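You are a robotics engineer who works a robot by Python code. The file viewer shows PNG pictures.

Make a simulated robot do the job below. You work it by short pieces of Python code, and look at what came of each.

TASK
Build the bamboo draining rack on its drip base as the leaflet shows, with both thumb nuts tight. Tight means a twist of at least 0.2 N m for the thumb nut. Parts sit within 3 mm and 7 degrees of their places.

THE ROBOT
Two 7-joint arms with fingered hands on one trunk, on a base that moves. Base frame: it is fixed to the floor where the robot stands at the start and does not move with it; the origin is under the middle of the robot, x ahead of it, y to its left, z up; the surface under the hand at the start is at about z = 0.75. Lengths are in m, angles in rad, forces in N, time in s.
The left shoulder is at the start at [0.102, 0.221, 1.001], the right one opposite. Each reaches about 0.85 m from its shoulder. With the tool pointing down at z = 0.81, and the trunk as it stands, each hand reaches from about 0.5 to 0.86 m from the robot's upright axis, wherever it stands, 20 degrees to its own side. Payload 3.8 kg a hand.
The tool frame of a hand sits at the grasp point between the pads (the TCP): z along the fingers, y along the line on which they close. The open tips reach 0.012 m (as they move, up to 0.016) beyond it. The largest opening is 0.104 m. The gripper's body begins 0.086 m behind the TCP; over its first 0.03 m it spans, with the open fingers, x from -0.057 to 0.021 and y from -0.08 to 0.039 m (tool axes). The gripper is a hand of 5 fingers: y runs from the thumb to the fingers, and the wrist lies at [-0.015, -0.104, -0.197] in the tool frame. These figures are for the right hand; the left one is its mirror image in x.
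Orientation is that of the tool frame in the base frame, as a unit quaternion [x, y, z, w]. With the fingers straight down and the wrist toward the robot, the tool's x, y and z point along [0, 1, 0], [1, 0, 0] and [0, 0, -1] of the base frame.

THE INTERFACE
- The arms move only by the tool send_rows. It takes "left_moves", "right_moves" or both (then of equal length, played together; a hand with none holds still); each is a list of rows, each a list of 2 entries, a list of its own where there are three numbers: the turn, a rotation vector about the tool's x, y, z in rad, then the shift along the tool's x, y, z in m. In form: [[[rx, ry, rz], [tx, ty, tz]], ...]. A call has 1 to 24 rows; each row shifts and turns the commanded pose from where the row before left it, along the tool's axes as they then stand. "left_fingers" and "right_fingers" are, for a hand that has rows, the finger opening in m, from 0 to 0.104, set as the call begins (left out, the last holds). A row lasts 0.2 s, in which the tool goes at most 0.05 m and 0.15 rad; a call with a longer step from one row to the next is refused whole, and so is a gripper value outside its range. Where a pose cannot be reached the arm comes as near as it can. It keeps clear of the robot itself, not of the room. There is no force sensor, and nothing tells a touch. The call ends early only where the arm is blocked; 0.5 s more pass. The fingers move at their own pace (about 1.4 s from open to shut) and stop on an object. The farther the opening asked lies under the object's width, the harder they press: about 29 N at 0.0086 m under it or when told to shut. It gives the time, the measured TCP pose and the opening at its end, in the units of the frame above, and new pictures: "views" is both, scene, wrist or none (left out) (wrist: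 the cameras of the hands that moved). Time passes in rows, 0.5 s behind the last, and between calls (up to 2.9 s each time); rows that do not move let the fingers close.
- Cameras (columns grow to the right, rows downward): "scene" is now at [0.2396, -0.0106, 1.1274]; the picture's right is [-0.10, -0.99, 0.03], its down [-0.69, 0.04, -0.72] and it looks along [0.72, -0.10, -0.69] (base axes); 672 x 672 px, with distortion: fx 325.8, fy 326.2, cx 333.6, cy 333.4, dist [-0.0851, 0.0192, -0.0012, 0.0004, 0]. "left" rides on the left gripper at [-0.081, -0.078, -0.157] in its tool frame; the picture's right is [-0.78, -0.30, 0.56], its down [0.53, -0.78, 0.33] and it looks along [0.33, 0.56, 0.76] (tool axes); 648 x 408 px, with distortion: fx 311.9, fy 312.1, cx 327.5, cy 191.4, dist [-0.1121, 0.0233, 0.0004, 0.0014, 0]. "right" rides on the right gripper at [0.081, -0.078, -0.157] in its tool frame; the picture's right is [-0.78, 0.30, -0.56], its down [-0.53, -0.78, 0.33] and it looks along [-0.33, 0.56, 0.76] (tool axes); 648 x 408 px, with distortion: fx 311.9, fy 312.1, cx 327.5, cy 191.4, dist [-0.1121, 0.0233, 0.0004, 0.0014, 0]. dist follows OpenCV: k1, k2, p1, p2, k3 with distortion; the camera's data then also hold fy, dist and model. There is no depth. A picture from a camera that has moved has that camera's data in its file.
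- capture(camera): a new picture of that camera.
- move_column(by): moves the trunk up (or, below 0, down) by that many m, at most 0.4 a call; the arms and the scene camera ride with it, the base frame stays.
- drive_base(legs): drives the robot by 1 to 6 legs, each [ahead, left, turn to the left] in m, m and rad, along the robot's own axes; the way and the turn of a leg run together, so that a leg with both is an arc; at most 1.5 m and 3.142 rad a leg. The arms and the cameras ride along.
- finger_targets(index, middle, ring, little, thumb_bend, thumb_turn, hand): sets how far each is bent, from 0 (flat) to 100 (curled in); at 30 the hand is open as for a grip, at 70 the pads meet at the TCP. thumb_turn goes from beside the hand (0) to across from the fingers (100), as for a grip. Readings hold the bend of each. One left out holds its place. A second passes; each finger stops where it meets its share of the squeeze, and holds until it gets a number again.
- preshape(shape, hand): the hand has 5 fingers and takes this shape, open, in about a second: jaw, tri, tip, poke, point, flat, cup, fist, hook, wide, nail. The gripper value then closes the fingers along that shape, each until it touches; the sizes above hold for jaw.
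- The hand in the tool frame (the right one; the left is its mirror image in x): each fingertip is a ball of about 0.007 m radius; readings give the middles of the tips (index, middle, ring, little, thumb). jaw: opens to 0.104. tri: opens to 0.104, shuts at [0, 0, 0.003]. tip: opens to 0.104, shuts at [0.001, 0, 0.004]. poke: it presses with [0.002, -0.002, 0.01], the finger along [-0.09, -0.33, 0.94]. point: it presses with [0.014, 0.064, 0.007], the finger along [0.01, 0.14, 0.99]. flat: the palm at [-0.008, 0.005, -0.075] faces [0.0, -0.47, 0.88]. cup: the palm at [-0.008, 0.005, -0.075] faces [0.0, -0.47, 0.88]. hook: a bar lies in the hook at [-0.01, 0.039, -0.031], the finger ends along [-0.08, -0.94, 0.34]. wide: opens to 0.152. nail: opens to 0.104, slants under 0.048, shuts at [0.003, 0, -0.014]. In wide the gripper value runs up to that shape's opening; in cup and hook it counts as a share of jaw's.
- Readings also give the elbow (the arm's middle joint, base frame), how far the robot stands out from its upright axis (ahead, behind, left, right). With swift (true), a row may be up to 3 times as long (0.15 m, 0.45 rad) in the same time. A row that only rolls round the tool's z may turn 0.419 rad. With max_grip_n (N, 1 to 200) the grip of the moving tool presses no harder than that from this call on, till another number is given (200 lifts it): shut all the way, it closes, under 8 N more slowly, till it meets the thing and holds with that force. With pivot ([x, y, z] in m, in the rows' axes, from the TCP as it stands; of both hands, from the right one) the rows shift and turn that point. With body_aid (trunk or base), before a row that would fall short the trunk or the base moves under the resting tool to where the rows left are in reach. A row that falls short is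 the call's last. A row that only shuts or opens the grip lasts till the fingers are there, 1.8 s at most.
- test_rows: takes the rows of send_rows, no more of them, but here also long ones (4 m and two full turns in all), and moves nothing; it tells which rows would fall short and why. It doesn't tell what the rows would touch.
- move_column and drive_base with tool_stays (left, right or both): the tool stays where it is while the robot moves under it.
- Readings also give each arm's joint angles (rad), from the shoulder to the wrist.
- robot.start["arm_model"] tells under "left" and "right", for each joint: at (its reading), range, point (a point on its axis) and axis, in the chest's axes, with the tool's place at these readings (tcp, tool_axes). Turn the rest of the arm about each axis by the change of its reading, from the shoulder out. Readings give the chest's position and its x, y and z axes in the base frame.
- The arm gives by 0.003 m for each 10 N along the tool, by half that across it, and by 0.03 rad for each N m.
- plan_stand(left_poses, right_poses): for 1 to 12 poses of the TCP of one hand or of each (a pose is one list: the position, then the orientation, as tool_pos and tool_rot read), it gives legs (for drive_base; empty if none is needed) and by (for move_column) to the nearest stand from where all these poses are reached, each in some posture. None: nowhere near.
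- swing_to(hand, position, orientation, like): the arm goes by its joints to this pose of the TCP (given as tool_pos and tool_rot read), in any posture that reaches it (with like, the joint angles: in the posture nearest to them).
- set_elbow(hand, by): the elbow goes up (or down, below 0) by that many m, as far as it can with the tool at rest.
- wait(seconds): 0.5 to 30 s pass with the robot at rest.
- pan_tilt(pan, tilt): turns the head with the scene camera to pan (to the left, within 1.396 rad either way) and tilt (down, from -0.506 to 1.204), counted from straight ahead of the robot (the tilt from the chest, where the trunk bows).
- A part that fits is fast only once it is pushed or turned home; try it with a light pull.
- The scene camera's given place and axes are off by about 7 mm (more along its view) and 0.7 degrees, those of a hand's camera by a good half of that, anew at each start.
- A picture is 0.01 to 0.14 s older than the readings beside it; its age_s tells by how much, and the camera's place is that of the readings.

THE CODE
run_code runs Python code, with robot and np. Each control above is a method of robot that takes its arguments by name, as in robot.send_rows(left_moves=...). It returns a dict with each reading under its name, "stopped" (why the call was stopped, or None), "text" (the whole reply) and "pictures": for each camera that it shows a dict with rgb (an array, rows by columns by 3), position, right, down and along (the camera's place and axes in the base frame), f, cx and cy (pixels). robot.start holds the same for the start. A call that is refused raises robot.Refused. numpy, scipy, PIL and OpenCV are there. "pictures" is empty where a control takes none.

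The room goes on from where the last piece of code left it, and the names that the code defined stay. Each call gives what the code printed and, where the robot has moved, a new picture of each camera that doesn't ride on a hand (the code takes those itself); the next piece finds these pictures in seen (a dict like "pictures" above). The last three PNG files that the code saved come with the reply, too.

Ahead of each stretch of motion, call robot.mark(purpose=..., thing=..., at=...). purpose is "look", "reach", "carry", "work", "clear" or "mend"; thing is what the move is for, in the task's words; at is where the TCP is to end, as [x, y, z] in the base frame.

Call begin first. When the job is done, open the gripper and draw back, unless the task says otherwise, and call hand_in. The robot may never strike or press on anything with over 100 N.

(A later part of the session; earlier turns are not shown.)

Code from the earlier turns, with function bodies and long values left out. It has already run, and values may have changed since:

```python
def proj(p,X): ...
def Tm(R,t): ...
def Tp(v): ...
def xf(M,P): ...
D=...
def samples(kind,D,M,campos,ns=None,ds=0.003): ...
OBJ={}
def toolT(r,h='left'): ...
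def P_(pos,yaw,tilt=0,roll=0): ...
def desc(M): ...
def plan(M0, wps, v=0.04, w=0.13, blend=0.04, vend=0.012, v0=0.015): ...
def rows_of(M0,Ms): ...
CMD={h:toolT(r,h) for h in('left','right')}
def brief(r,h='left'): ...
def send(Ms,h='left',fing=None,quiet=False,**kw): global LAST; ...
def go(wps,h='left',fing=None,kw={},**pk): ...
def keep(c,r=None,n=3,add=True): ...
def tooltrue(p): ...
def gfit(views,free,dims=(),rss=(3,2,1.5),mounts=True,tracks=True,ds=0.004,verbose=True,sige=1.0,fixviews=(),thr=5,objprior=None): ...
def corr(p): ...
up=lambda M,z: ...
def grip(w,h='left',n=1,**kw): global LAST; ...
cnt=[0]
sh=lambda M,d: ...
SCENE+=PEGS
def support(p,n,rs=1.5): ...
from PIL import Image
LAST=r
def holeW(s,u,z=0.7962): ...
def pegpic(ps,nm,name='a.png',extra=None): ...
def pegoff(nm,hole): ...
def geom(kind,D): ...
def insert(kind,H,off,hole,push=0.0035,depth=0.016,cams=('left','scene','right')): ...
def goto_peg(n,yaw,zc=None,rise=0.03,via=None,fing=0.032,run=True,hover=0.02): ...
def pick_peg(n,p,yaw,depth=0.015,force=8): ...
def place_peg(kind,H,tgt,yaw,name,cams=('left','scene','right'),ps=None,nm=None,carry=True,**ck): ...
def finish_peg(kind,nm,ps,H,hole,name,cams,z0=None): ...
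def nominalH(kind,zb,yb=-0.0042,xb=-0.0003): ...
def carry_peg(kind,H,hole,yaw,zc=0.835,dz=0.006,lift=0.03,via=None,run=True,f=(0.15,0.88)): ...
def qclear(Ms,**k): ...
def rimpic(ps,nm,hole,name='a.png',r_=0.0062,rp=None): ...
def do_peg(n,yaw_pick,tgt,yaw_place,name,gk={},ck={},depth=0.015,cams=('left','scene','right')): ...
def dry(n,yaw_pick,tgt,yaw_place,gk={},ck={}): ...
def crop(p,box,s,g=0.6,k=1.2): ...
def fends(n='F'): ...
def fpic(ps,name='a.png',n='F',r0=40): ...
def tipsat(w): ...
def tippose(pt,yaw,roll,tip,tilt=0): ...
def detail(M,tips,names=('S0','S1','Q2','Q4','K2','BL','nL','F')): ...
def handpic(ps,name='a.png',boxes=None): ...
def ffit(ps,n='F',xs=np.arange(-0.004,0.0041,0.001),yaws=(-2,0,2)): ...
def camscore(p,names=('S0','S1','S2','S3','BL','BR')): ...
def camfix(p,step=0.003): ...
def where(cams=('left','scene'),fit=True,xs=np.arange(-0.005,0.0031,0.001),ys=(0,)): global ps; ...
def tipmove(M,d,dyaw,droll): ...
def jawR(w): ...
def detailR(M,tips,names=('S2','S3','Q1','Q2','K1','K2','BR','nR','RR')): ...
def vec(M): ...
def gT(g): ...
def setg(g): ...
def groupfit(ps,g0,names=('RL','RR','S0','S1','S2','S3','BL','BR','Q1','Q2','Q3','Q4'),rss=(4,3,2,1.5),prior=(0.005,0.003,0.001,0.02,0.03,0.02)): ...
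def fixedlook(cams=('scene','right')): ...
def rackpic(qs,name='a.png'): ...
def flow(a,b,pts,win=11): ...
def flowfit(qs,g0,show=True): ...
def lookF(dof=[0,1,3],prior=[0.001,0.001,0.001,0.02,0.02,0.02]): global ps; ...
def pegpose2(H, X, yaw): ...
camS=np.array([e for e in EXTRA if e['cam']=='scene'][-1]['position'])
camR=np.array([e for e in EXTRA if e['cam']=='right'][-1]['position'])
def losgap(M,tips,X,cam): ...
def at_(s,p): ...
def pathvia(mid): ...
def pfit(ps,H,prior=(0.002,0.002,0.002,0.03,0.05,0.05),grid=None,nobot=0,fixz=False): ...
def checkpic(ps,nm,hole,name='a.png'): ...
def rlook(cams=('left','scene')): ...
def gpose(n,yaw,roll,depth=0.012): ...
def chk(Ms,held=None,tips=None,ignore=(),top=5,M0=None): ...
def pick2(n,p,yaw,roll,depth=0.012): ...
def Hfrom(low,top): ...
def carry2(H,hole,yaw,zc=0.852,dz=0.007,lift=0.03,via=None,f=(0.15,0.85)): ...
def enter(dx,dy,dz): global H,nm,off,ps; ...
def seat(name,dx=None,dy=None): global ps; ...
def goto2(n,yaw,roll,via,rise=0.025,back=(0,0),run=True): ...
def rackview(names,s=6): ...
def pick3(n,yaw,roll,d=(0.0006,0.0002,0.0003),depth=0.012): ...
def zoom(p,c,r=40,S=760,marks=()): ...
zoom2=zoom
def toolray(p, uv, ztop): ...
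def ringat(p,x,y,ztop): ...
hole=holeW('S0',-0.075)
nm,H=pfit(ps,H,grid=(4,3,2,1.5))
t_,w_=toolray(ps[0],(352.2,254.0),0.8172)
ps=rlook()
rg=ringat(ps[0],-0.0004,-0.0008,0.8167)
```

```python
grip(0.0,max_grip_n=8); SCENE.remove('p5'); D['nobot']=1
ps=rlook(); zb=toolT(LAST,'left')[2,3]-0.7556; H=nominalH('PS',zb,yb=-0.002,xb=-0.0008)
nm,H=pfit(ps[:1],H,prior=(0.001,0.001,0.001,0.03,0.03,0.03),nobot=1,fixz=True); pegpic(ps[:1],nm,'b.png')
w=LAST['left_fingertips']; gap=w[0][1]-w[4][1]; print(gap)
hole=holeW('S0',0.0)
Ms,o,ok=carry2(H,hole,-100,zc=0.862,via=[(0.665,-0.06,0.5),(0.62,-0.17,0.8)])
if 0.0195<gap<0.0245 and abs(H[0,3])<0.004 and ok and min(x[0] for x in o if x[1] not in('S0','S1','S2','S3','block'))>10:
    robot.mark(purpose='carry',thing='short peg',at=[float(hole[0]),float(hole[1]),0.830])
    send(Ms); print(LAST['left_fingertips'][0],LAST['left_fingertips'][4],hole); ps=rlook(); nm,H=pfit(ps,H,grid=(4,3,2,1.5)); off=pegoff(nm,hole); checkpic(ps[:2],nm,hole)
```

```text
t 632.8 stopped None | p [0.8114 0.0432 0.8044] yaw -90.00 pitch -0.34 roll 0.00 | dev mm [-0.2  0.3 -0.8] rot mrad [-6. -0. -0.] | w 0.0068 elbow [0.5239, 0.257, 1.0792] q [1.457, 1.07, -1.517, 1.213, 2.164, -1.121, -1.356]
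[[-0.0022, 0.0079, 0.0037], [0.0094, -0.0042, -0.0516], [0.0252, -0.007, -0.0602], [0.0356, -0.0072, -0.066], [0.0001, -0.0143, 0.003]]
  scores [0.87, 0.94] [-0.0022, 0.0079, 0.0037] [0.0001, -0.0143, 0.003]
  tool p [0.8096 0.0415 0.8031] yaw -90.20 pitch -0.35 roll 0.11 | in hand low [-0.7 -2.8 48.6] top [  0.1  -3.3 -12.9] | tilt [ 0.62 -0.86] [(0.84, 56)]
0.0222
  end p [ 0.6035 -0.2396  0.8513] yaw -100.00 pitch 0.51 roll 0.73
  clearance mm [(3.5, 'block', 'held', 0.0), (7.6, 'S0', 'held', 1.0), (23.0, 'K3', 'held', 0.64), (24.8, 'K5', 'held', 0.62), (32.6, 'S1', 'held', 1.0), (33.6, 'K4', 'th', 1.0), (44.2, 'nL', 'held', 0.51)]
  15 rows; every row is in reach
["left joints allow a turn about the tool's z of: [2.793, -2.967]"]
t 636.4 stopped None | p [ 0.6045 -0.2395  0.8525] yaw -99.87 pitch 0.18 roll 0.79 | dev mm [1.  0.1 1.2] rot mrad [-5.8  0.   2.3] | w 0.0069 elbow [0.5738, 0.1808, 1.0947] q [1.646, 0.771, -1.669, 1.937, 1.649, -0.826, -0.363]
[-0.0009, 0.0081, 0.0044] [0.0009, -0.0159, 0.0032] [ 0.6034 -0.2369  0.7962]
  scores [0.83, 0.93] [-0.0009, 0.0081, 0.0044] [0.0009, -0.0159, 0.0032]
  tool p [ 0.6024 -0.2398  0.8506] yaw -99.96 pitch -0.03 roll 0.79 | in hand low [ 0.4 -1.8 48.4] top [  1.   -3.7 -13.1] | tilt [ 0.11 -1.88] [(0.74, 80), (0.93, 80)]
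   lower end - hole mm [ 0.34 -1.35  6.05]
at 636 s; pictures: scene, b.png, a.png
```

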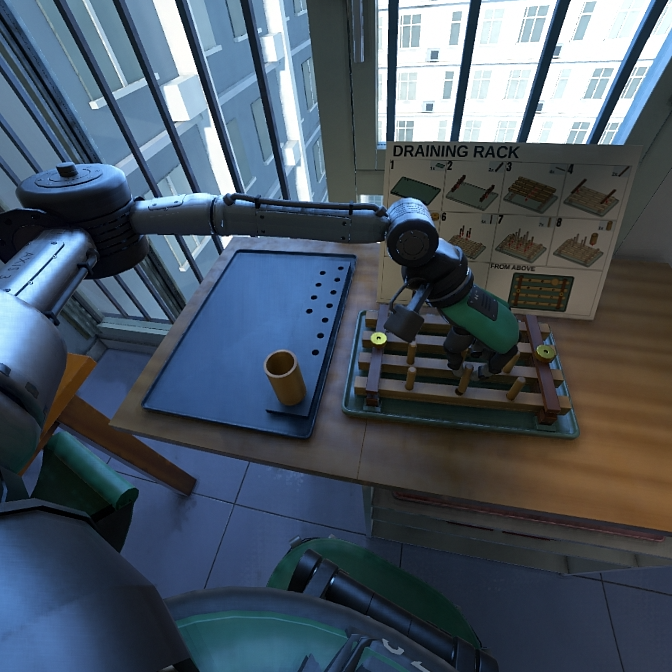

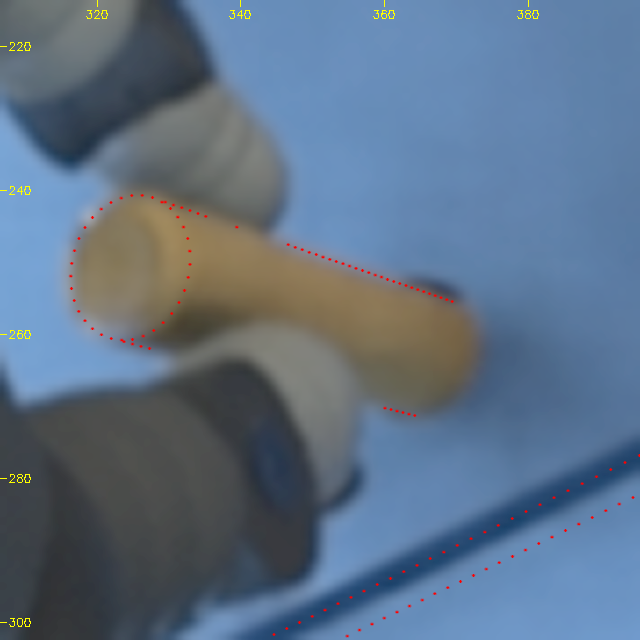

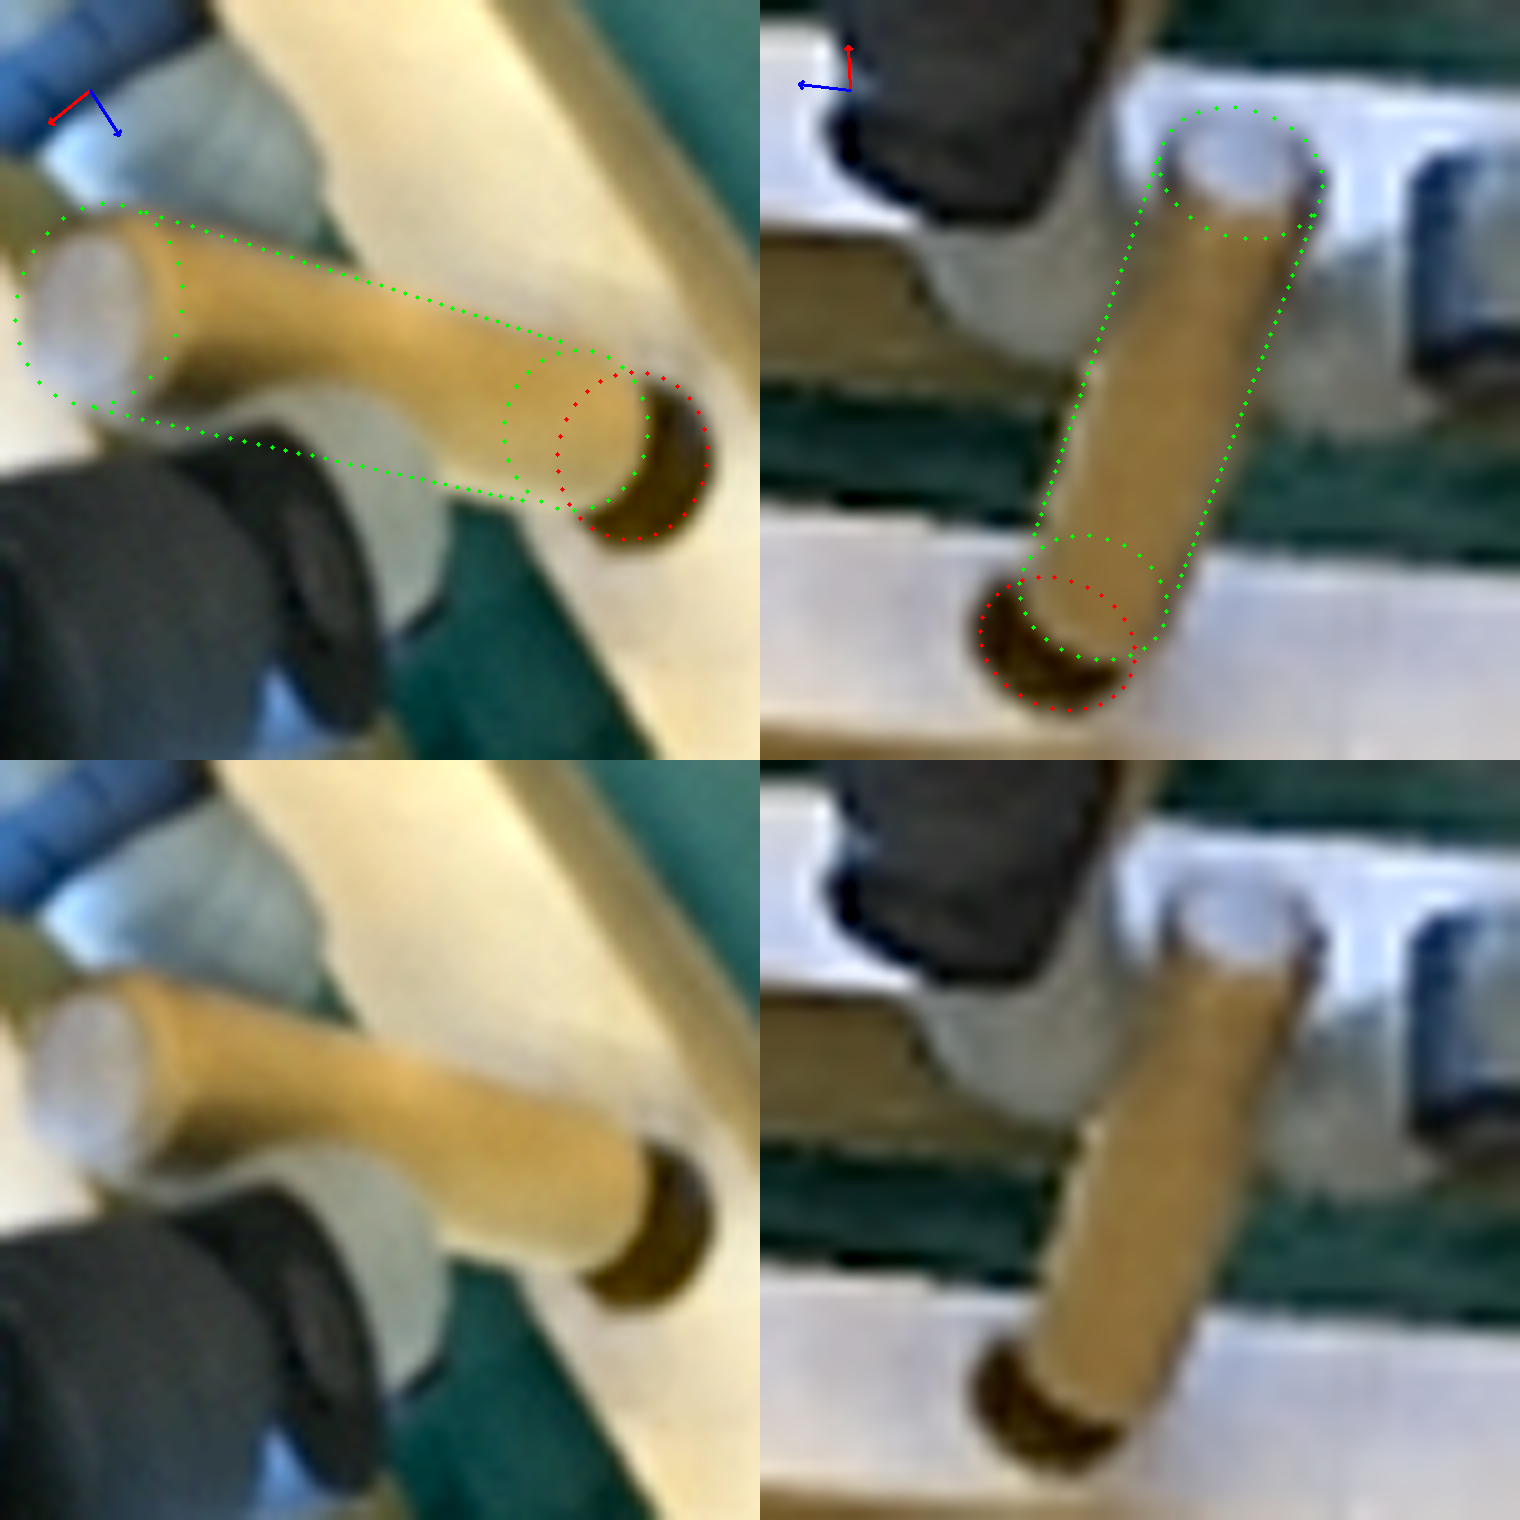

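```python
enter(-0.0002,0.0018,-0.0108)
```

```text
["left joints allow a turn about the tool's z of: [2.793, -2.967]"]
  scores [0.84, 0.94] [-0.0009, 0.0081, 0.0044] [-0.0009, -0.0149, 0.003]
  tool p [ 0.6028 -0.2381  0.8412] yaw -99.94 pitch -0.11 roll 0.74 | in hand low [ 0.2 -1.8 48.4] top [  2.3  -3.6 -13.1] | tilt [ 1.53 -1.5 ] [(0.79, 58), (0.85, 60)]
   lower end - hole mm [ 0.57  0.45 -3.36]
at 638 s; pictures: scene, a.png
```

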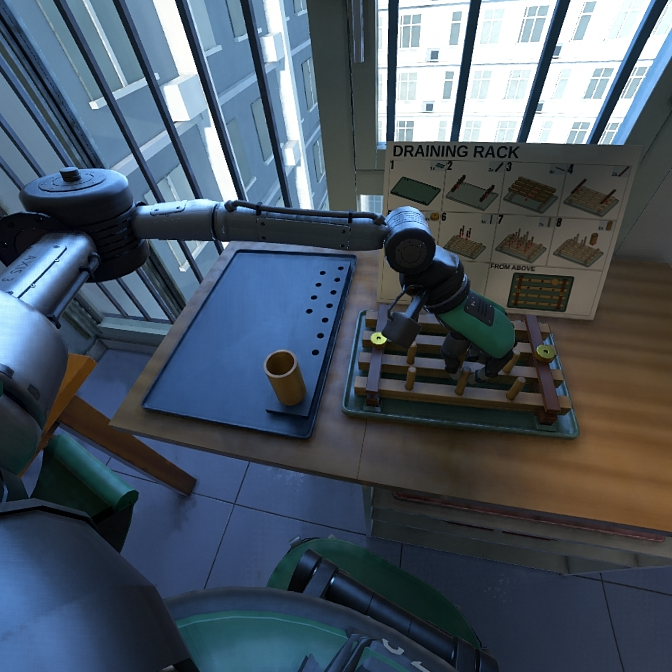

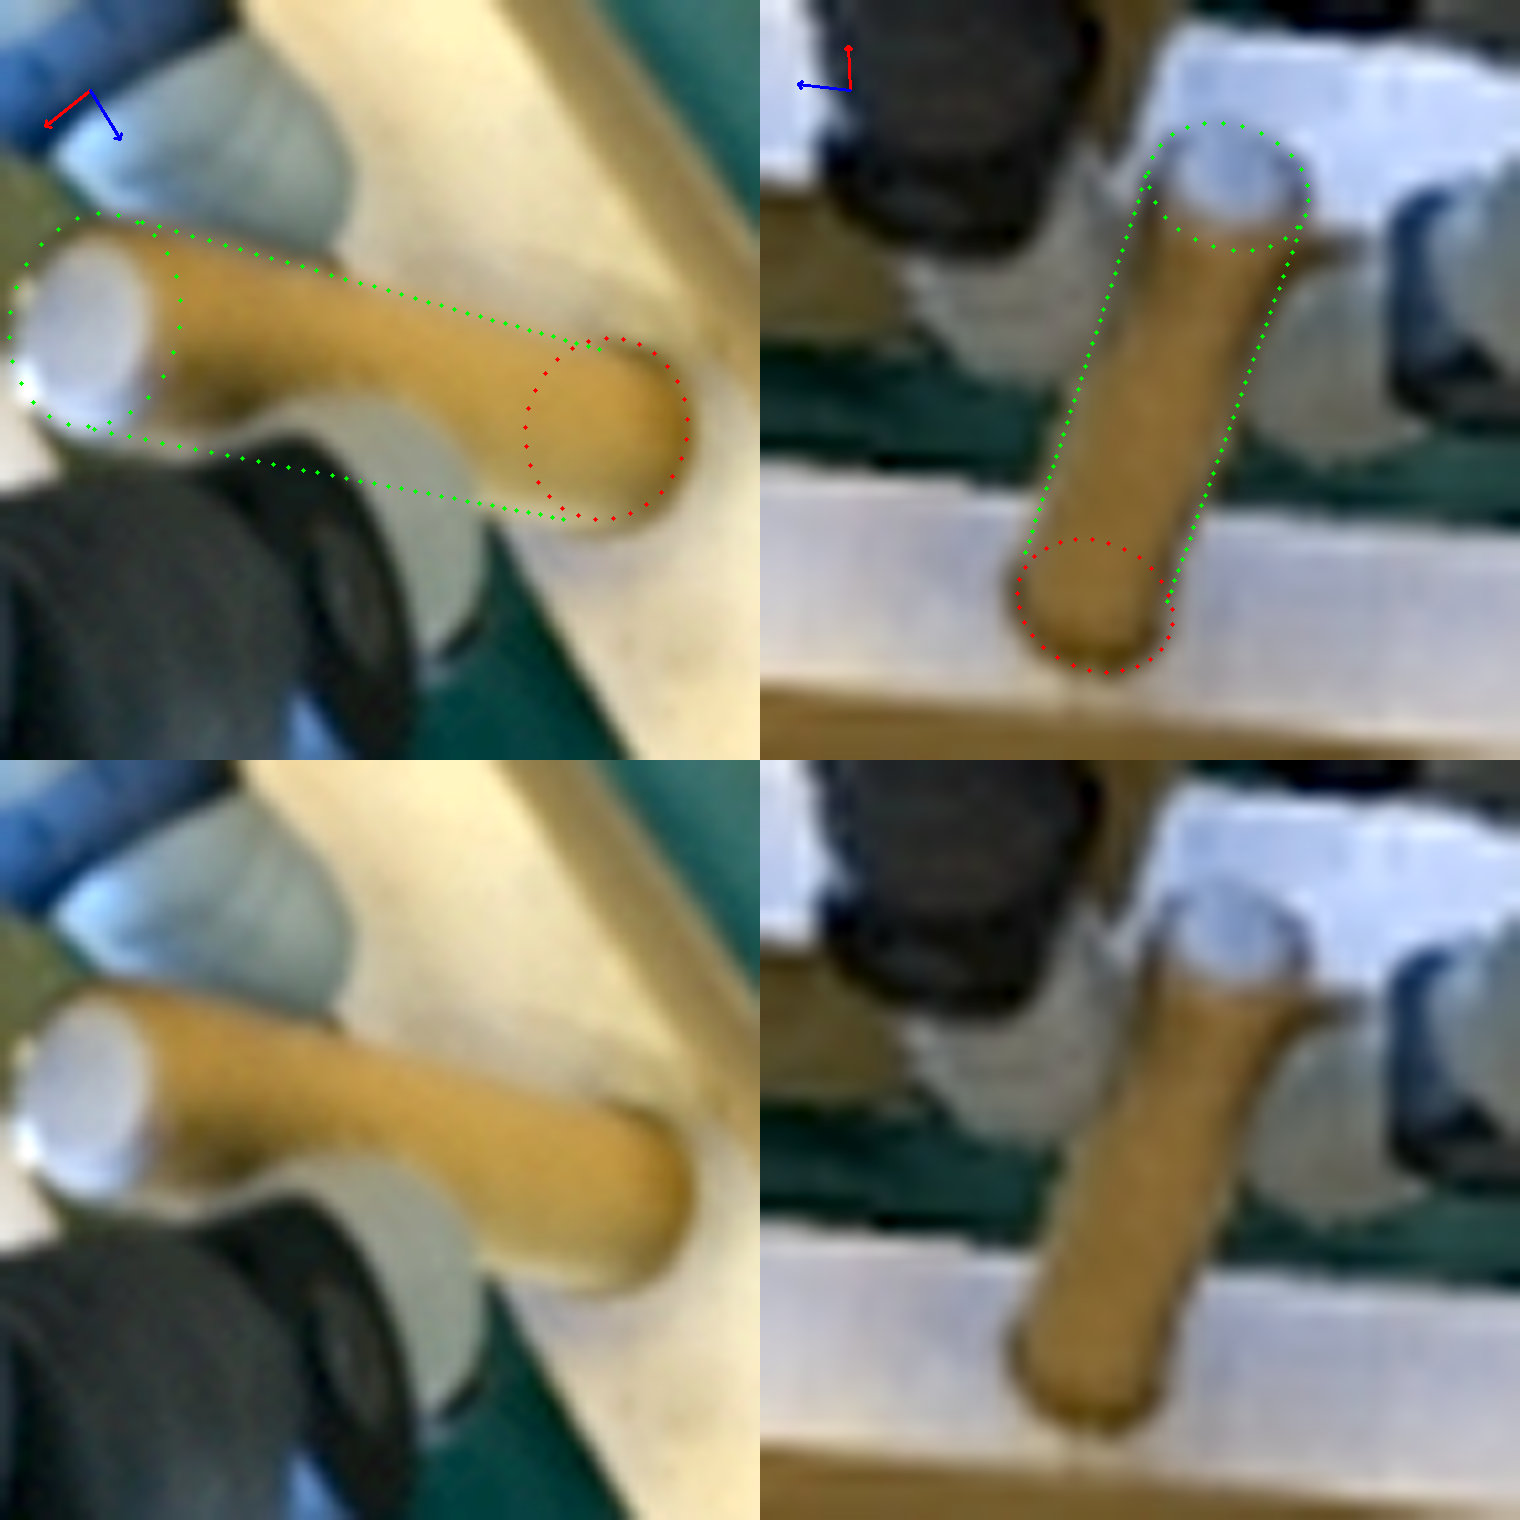

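```python
OBJ[nm][1][2]-=0.0012
seat('K7',-0.001,-0.0007)
OBJ['K7'][1]=np.array([hole[0],hole[1]+0.0005,0.7815,0,0,0.])
```

```text
move mm [ -1.   -0.7 -10.5]
["left joints allow a turn about the tool's z of: [2.793, -2.967]"]
   [-0.0009, 0.0081, 0.0044] [-0.0009, -0.0149, 0.003]
t 640.3 stopped None | p [ 0.6035 -0.2384  0.8306] yaw -99.76 pitch 0.07 roll 0.80 | dev mm [1.2 0.1 0.7] rot mrad [-7.8  0.2  4.3] | w 0.0313 elbow [0.5731, 0.1803, 1.0852] q [1.607, 0.766, -1.686, 1.927, 1.613, -0.792, -0.372]
[[-0.0003, 0.0233, 0.0044], [0.0097, -0.0023, -0.049], [0.0245, -0.0063, -0.0567], [0.0379, -0.0067, -0.0634], [0.0003, -0.0239, 0.0031]]
  tool true p [ 0.6035 -0.2394  0.8303] yaw -99.87 pitch 0.12 roll 0.81
   K7 [ 0.604  -0.2367  0.78  ] [ 0.    0.16 -0.03] support [(0.42, 84), (0.93, 84)]
   top [ 0.6042 -0.2366  0.8415]
at 640 s; pictures: scene, a.png
```

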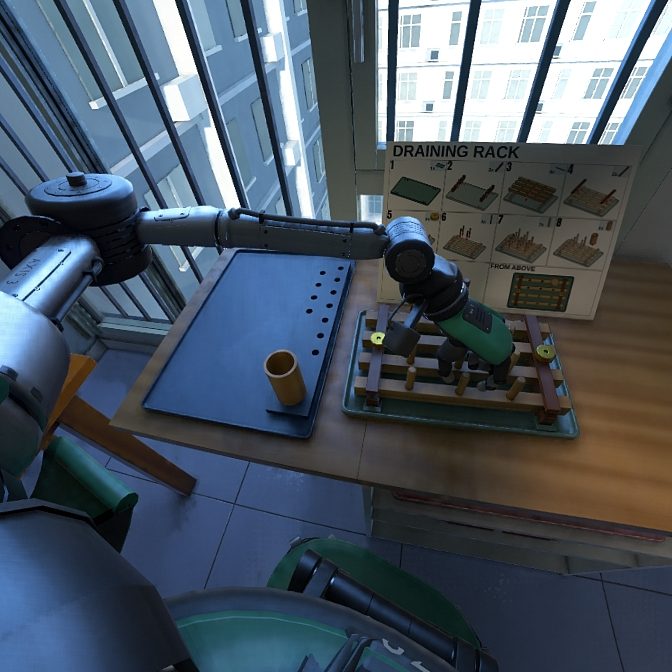

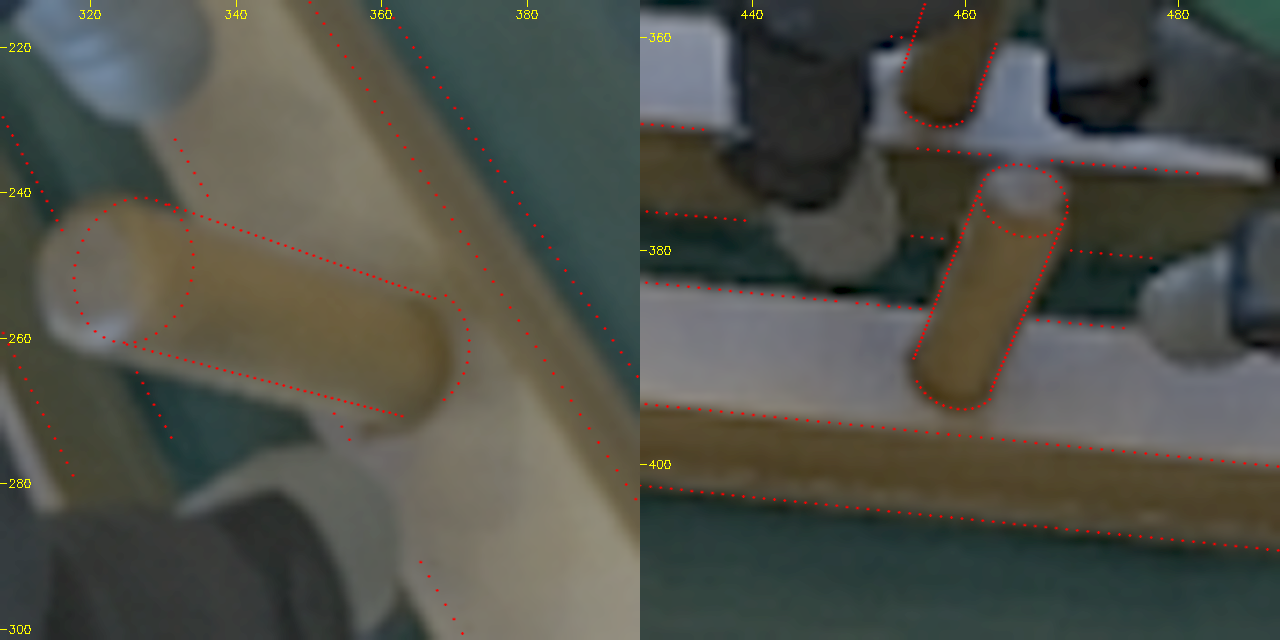

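```python
q=keep('scene',add=False,n=8); qr=keep('right',add=False,n=8)
a=zoom2(q,(287,380),42); b=zoom2(q,(578,238),32); c=zoom2(q,(541,288),40); d=zoom2(q,(432,282),36)
Image.fromarray(np.vstack([np.hstack([a,b]),np.hstack([c,d])])).save('a.png')
Image.fromarray(qr['rgb']).resize((1296,816),Image.BICUBIC).save('b.png')
print(OBJ['cup'],{k:D[k] for k in D if k[0]=='c'}); 
```

```text
['cup', array([0.5817, 0.0281, 0.7732, 0.    , 0.    , 0.    ])] {'cR': np.float64(0.024840543826990916), 'cr': np.float64(0.020587550884568092), 'cH': np.float64(0.08487372614360036)}
at 640 s; pictures: a.png, b.png
```

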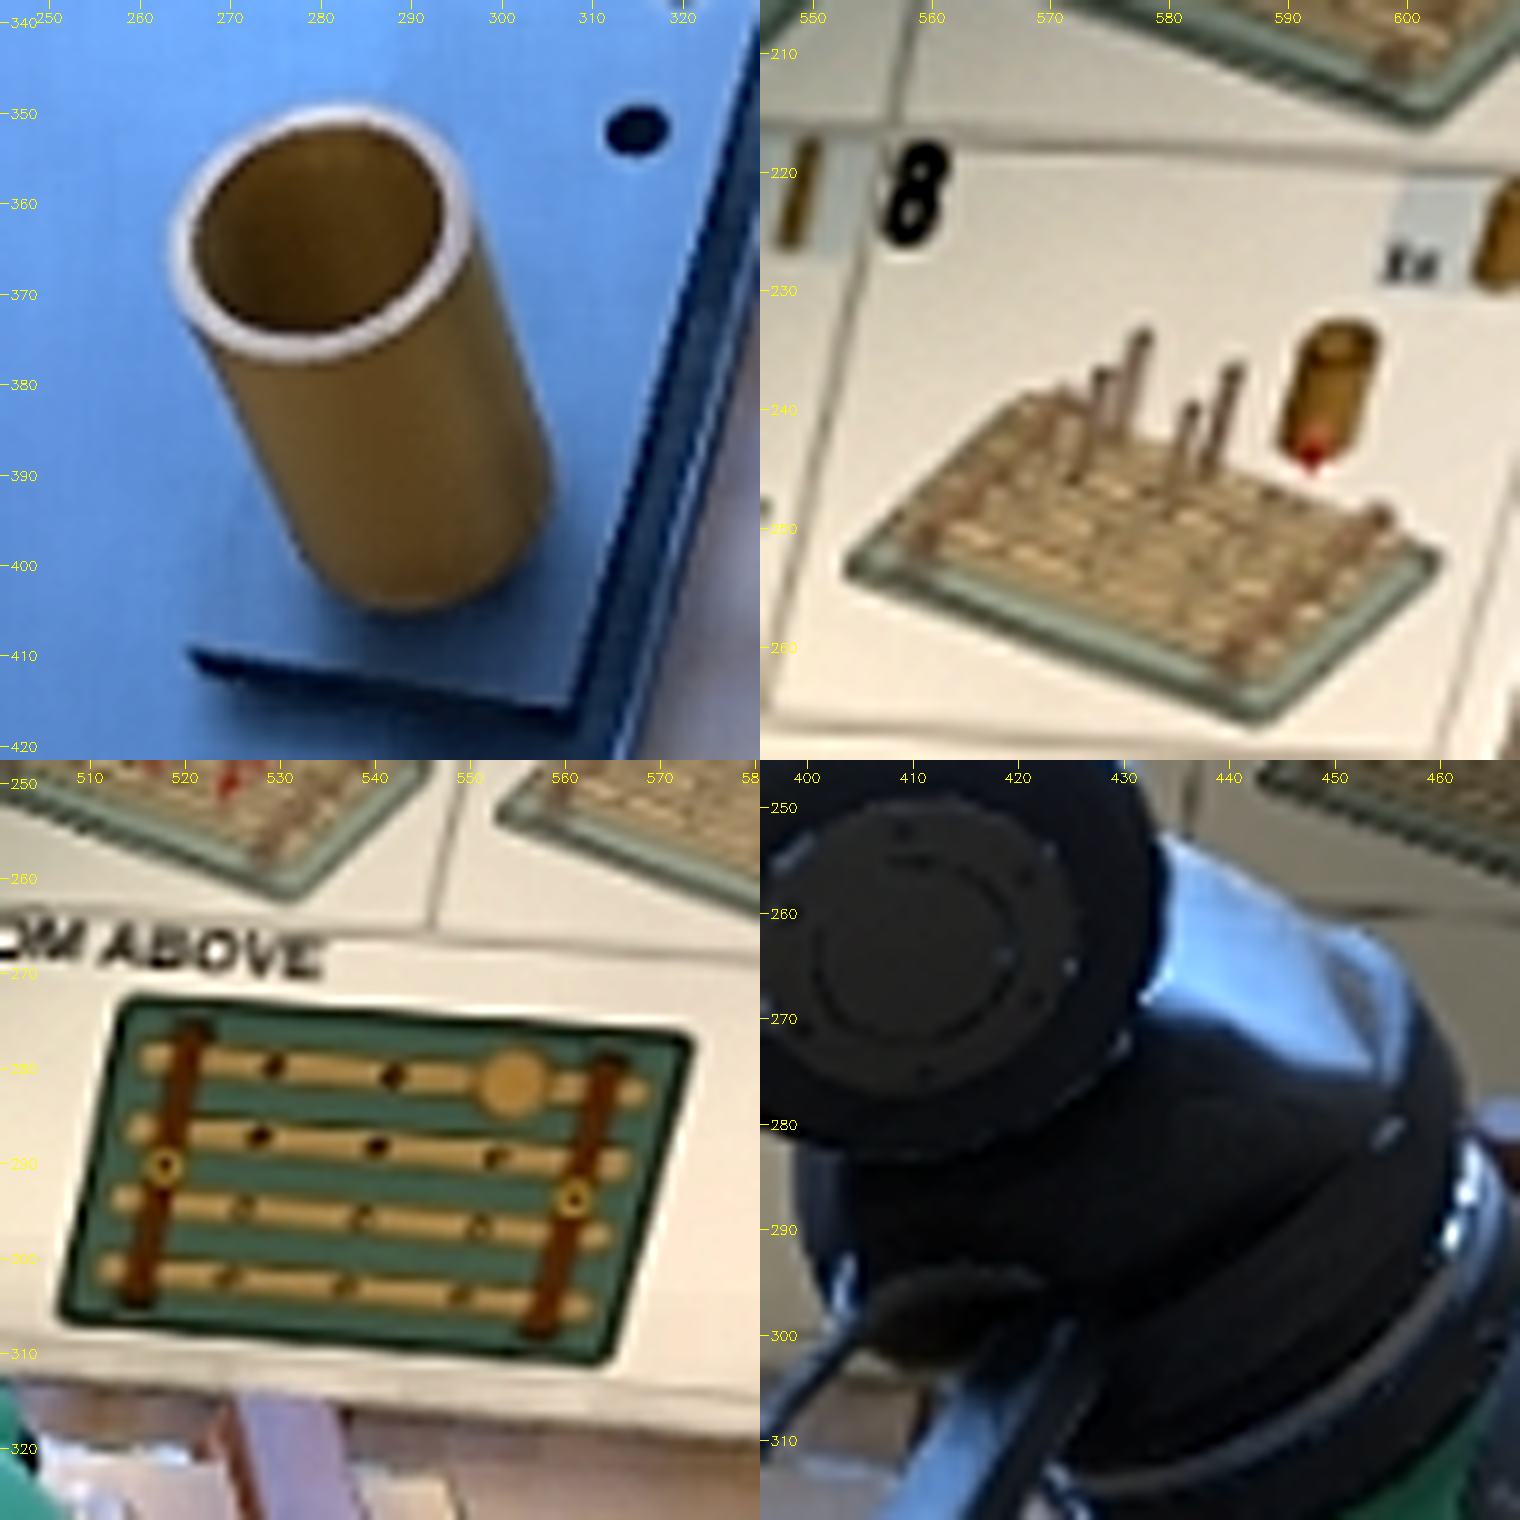

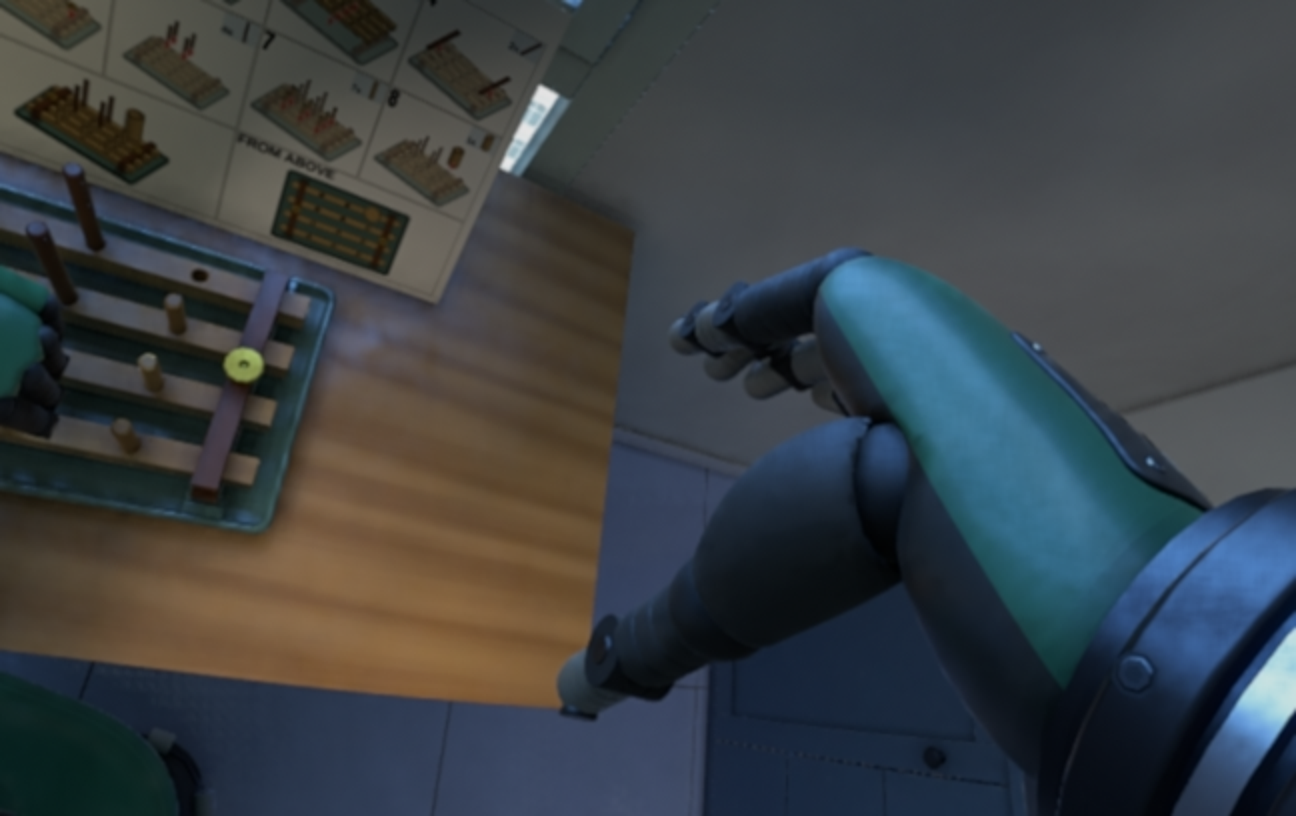

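```python
hole=holeW('S3',-0.075); print(hole)
TRI=lambda w:[[-0.007,w/2+0.007,0.003],[0.010,w/2+0.007,0.004],[0.025,-0.007,-0.056],[0.036,-0.008,-0.062],[0,-w/2-0.008,0.003]]
cx,cy=OBJ['cup'][1][:2]
for yaw in (-45,-60,-75,-90):
    G=P_((cx,cy,0.842),yaw); F=P_((hole[0],hole[1],0.868),yaw)
    t_=robot.test_rows(left_moves=rows_of(CMD['left'],[up(CMD['left'],0.04),up(G,0.05),G,up(G,0.1),P_((0.66,-0.2,0.97),yaw),up(F,0.09),up(F,0.025),F]))['text'].split('\n')[0]
    q=qclear([up(F,0.03),F],tips=TRI(0.07),top=3); cam=xf(F,np.array([-0.081,-0.078,-0.157]))
    print(yaw,t_[:90],[(float(a),b,c) for a,b,c,d in q[:3]],'S',losgap(up(F,0.02),TRI(0.05),hole+[-0.025,0,0.02],camS),'R',losgap(up(F,0.02),TRI(0.05),hole+[-0.02,-0.01,0.02],camR))
```

```text
[ 0.7485 -0.3099  0.7962]
-45 left hand would fall short: row 2, 3, 4, 5 (row 2: joint 4 at its end (1 is at the shoulde [(24.9, 'Q2', 'th'), (31.2, 'K1', 'th'), (35.2, 'Q1', 'th')] S (np.float64(40.5), 'th') R (np.float64(28.1), 'cam')
-60 left hand would fall short: row 4 (row 4: joint 4 at its end (1 is at the shoulder); short [(22.9, 'Q1', 'th'), (22.9, 'Q2', 'th'), (40.1, 'K1', 'th')] S (np.float64(46.8), 'th') R (np.float64(50.1), 'th')
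-75 every row is in reach [(12.5, 'Q1', 'th'), (28.2, 'Q2', 'th'), (48.8, 'K1', 'th')] S (np.float64(53.8), 'th') R (np.float64(43.0), 'f0')
-90 every row is in reach [(8.6, 'Q1', 'th'), (38.5, 'Q2', 'th'), (50.6, 'K1', 'f0')] S (np.float64(60.7), 'th') R (np.float64(35.2), 'f0')
at 640 s; pictures: scene
```

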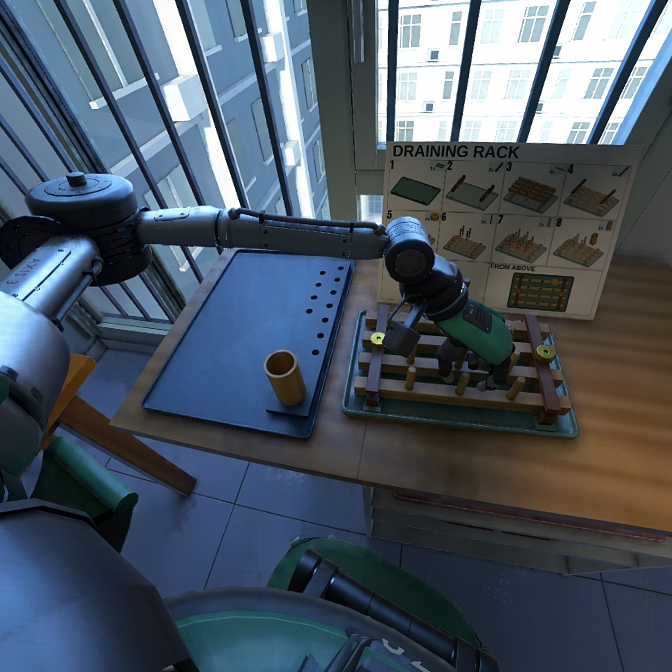

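```python
M=CMD['left']; Hov=P_((cx-0.0015,cy,0.892),-85)
Ms=plan(M,[up(M,0.035),P_((0.598,-0.19,0.888),-97),P_((0.583,-0.02,0.898),-87),Hov],v=0.04,w=0.14,blend=0.018,vend=0.008,v0=0.01)
o,ok=chk(Ms)
if ok and o[0][0]>5:
    robot.mark(purpose='reach',thing='cup',at=[float(cx),float(cy),0.842])
    send(Ms); LAST=robot.preshape(shape='tri',hand='left'); brief(LAST,'left'); print(LAST['left_fingertips'])
    D['nobot']=0; ps=rlook()
    gfit(ps,{'cup':[0,1,2,4,5]},mounts=False,tracks=False,ds=0.002,thr=3,verbose=False,objprior=[0.002,0.002,0.001,0.02,0.03,0.03])
    print(desc(tooltrue(ps[0])),OBJ['cup'][1][:3],np.degrees(OBJ['cup'][1][3:]),[support(p,'cup') for p in ps]); pegpic(ps,'cup')
```

```text
clearance mm [(8.6, 'K7', 'th', 0.03), (22.1, 'S0', 'f0', 0.0), (22.3, 'cup', 'f0', 1.0), (26.1, 'K3', 'th', 0.0), (27.4, 'K4', 'f2', 0.0)]
  11 rows; every row is in reach
["left joints allow a turn about the tool's z of: [2.967, -0.349]"]
t 643.0 stopped None | p [0.5796 0.0288 0.8895] yaw -85.07 pitch -0.46 roll 0.09 | dev mm [-0.6  0.7 -2.5] rot mrad [-7.9 -2.3 -1.2] | w 0.0312 elbow [0.351, 0.3617, 1.1214] q [1.655, 1.803, -1.613, 2.363, 1.943, -0.96, -0.789]
t 643.9 stopped None | p [0.5797 0.0286 0.8895] yaw -84.96 pitch -0.35 roll 0.10 | dev mm [-0.5  0.5 -2.5] rot mrad [-5.9 -2.3  0.8] | w 0.0958 elbow [0.3512, 0.3635, 1.1232] q [1.655, 1.801, -1.611, 2.361, 1.941, -0.962, -0.785]
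[[-0.0081, 0.0557, 0.0046], [0.01, 0.0543, 0.0038], [0.0246, -0.0062, -0.0552], [0.0353, -0.0075, -0.0613], [-0.0008, -0.0592, 0.0011]]
  scores [0.88, 0.95] [-0.0081, 0.0557, 0.0046] [-0.0008, -0.0592, 0.0011]
p [0.5793 0.0281 0.8884] yaw -85.20 pitch -0.60 roll 0.03 [0.5804 0.0274 0.7727] [ 0.     -0.0633 -0.1044] [(0.99, 373), (1.0, 378)]
at 647 s; pictures: scene, a.png
```

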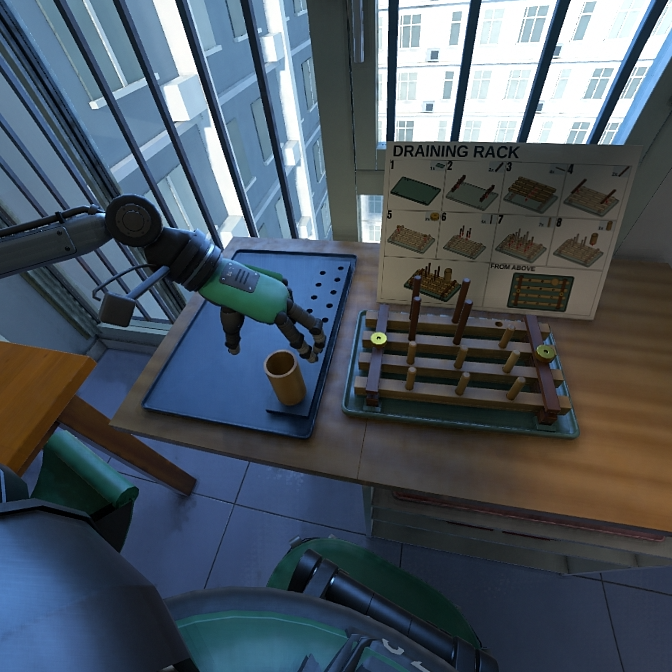

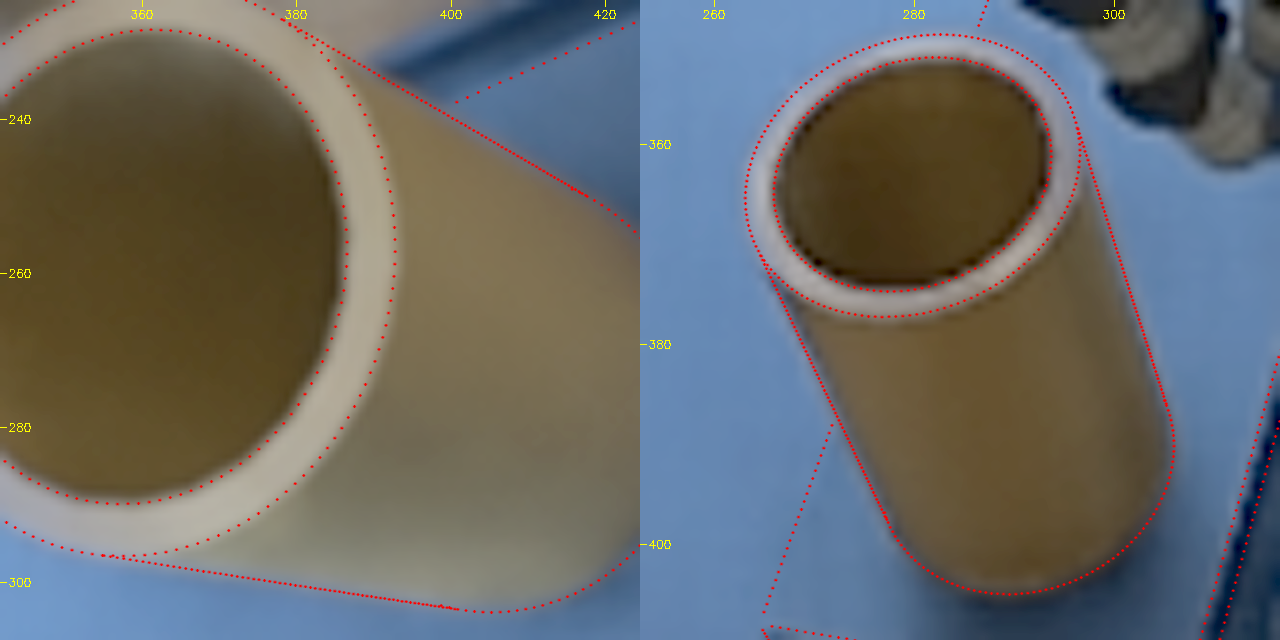

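```python
c0=OBJ['cup'][1][:3].copy(); R=P_((0,0,0),-85)[:3,:3]
Gw=Tm(R,np.array([c0[0],c0[1],0.8415])-R@np.array([0.0005,-0.0012,0])); G=corr(ps[0])(Gw); print(desc(G))
q=qclear([CMD['left'],G],tips=TRI(0.07),top=2); print(q[:2])
go(G,fing=0.072,v=0.018,vend=0.005,v0=0.008)
grip(0.0,max_grip_n=10); SCENE.remove('cup')
def cfit(ps,H,prior=(0.002,0.002,0.002,0.03,0.04,0.04),grid=(4,3,2,1.5)):
    cnt[0]+=1; nm='h%d'%cnt[0]
    W=tooltrue(ps[0])@H; z=W[:3,2]; OBJ[nm]=['cup',np.array([*W[:3,3],0,np.arctan2(z[0],z[2]),-np.arcsin(z[1])])]
    for p in ps: p['objs']=SCENE+[nm]
    gfit(ps,{nm:[0,1,2,4,5]},mounts=False,tracks=False,ds=0.002,thr=3,verbose=False,rss=grid,objprior=list(prior))
    Mt=tooltrue(ps[0]); H=np.linalg.inv(Mt)@Tp(OBJ[nm][1])
    print('  tool',desc(Mt),'| in hand bottom',np.round(H[:3,3]*1000,1),'top',np.round(xf(H,np.array([0,0,D['cH']]))*1000,1),'| world',np.round(OBJ[nm][1][:3],4),'tilt',np.round(np.degrees(OBJ[nm][1][4:]),2),[support(p,nm) for p in ps]); return nm,H
def cpic(ps,nm,hole=None,name='a.png'):
    ims=[]; W=Tp(OBJ[nm][1]); th=np.linspace(0,2*np.pi,24)
    for p in ps:
        P,Tn,ns=samples('cup',D,W,p['position'],ds=0.003); marks=[(P,(0,255,0))]
        if hole is not None: marks+=[(hole+np.c_[0.006*np.cos(th),0.006*np.sin(th),0*th],(255,0,0)),(xf(W,np.c_[0.0055*np.cos(th),0.0055*np.sin(th),-0.018+0*th]),(0,255,255))]
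        uv=proj(p,np.vstack([m[0] for m in marks])); c_=(uv.min(0)+uv.max(0))/2; r=int(np.abs(uv-c_).max()+8); h_,w_=p['rgb'].shape[:2]; r=min(r,h_//2-1); c_=np.clip(c_,r+1,[w_-r-1,h_-r-1])
        ims.append(zoom2(p,c_,r,S=760 if len(ps)<3 else 620,marks=marks))
    Image.fromarray(np.hstack(ims)).save(name)
ps=rlook(); H=np.linalg.inv(tooltrue(ps[0]))@Tp(OBJ['cup'][1]); nm,H=cfit(ps,H); cpic(ps,nm)
```

```text
p [0.5809 0.0262 0.8451] yaw -84.80 pitch 0.60 roll -0.03
[(np.float64(9.3), 'cup', 'th', np.float64(1.0)), (np.float64(67.8), 'block', 'f1', np.float64(1.0))]
["left joints allow a turn about the tool's z of: [2.967, -0.524]"]
t 650.6 stopped None | p [0.5813 0.027  0.8433] yaw -84.61 pitch 0.11 roll 0.01 | dev mm [ 0.4  0.8 -1.8] rot mrad [-8.4 -1.3  3.3] | w 0.0723 elbow [0.3635, 0.3572, 1.1215] q [1.566, 1.752, -1.684, 2.328, 1.855, -0.838, -0.808]
t 652.3 stopped None | p [0.5811 0.0274 0.8433] yaw -84.61 pitch 0.11 roll 0.01 | dev mm [ 0.2  1.2 -1.8] rot mrad [-8.4 -1.3  3.3] | w 0.0435 elbow [0.3659, 0.3608, 1.1209] q [1.566, 1.754, -1.686, 2.328, 1.855, -0.838, -0.81]
[[-0.0093, 0.0256, 0.0044], [0.0086, 0.027, 0.0046], [0.0248, -0.0071, -0.054], [0.0361, -0.0081, -0.0617], [-0.0005, -0.0326, 0.0029]]
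  scores [0.9, 0.95] [-0.0093, 0.0256, 0.0044] [-0.0005, -0.0326, 0.0029]
  tool p [0.5805 0.0263 0.8422] yaw -84.79 pitch -0.09 roll -0.26 | in hand bottom [ 1.  -2.1 68.5] top [  1.2  -1.5 -16.4] | world [0.581  0.0283 0.7737] tilt [0.39 0.3 ] [(0.45, 258), (0.73, 236)]
at 652 s; pictures: scene, a.png
```

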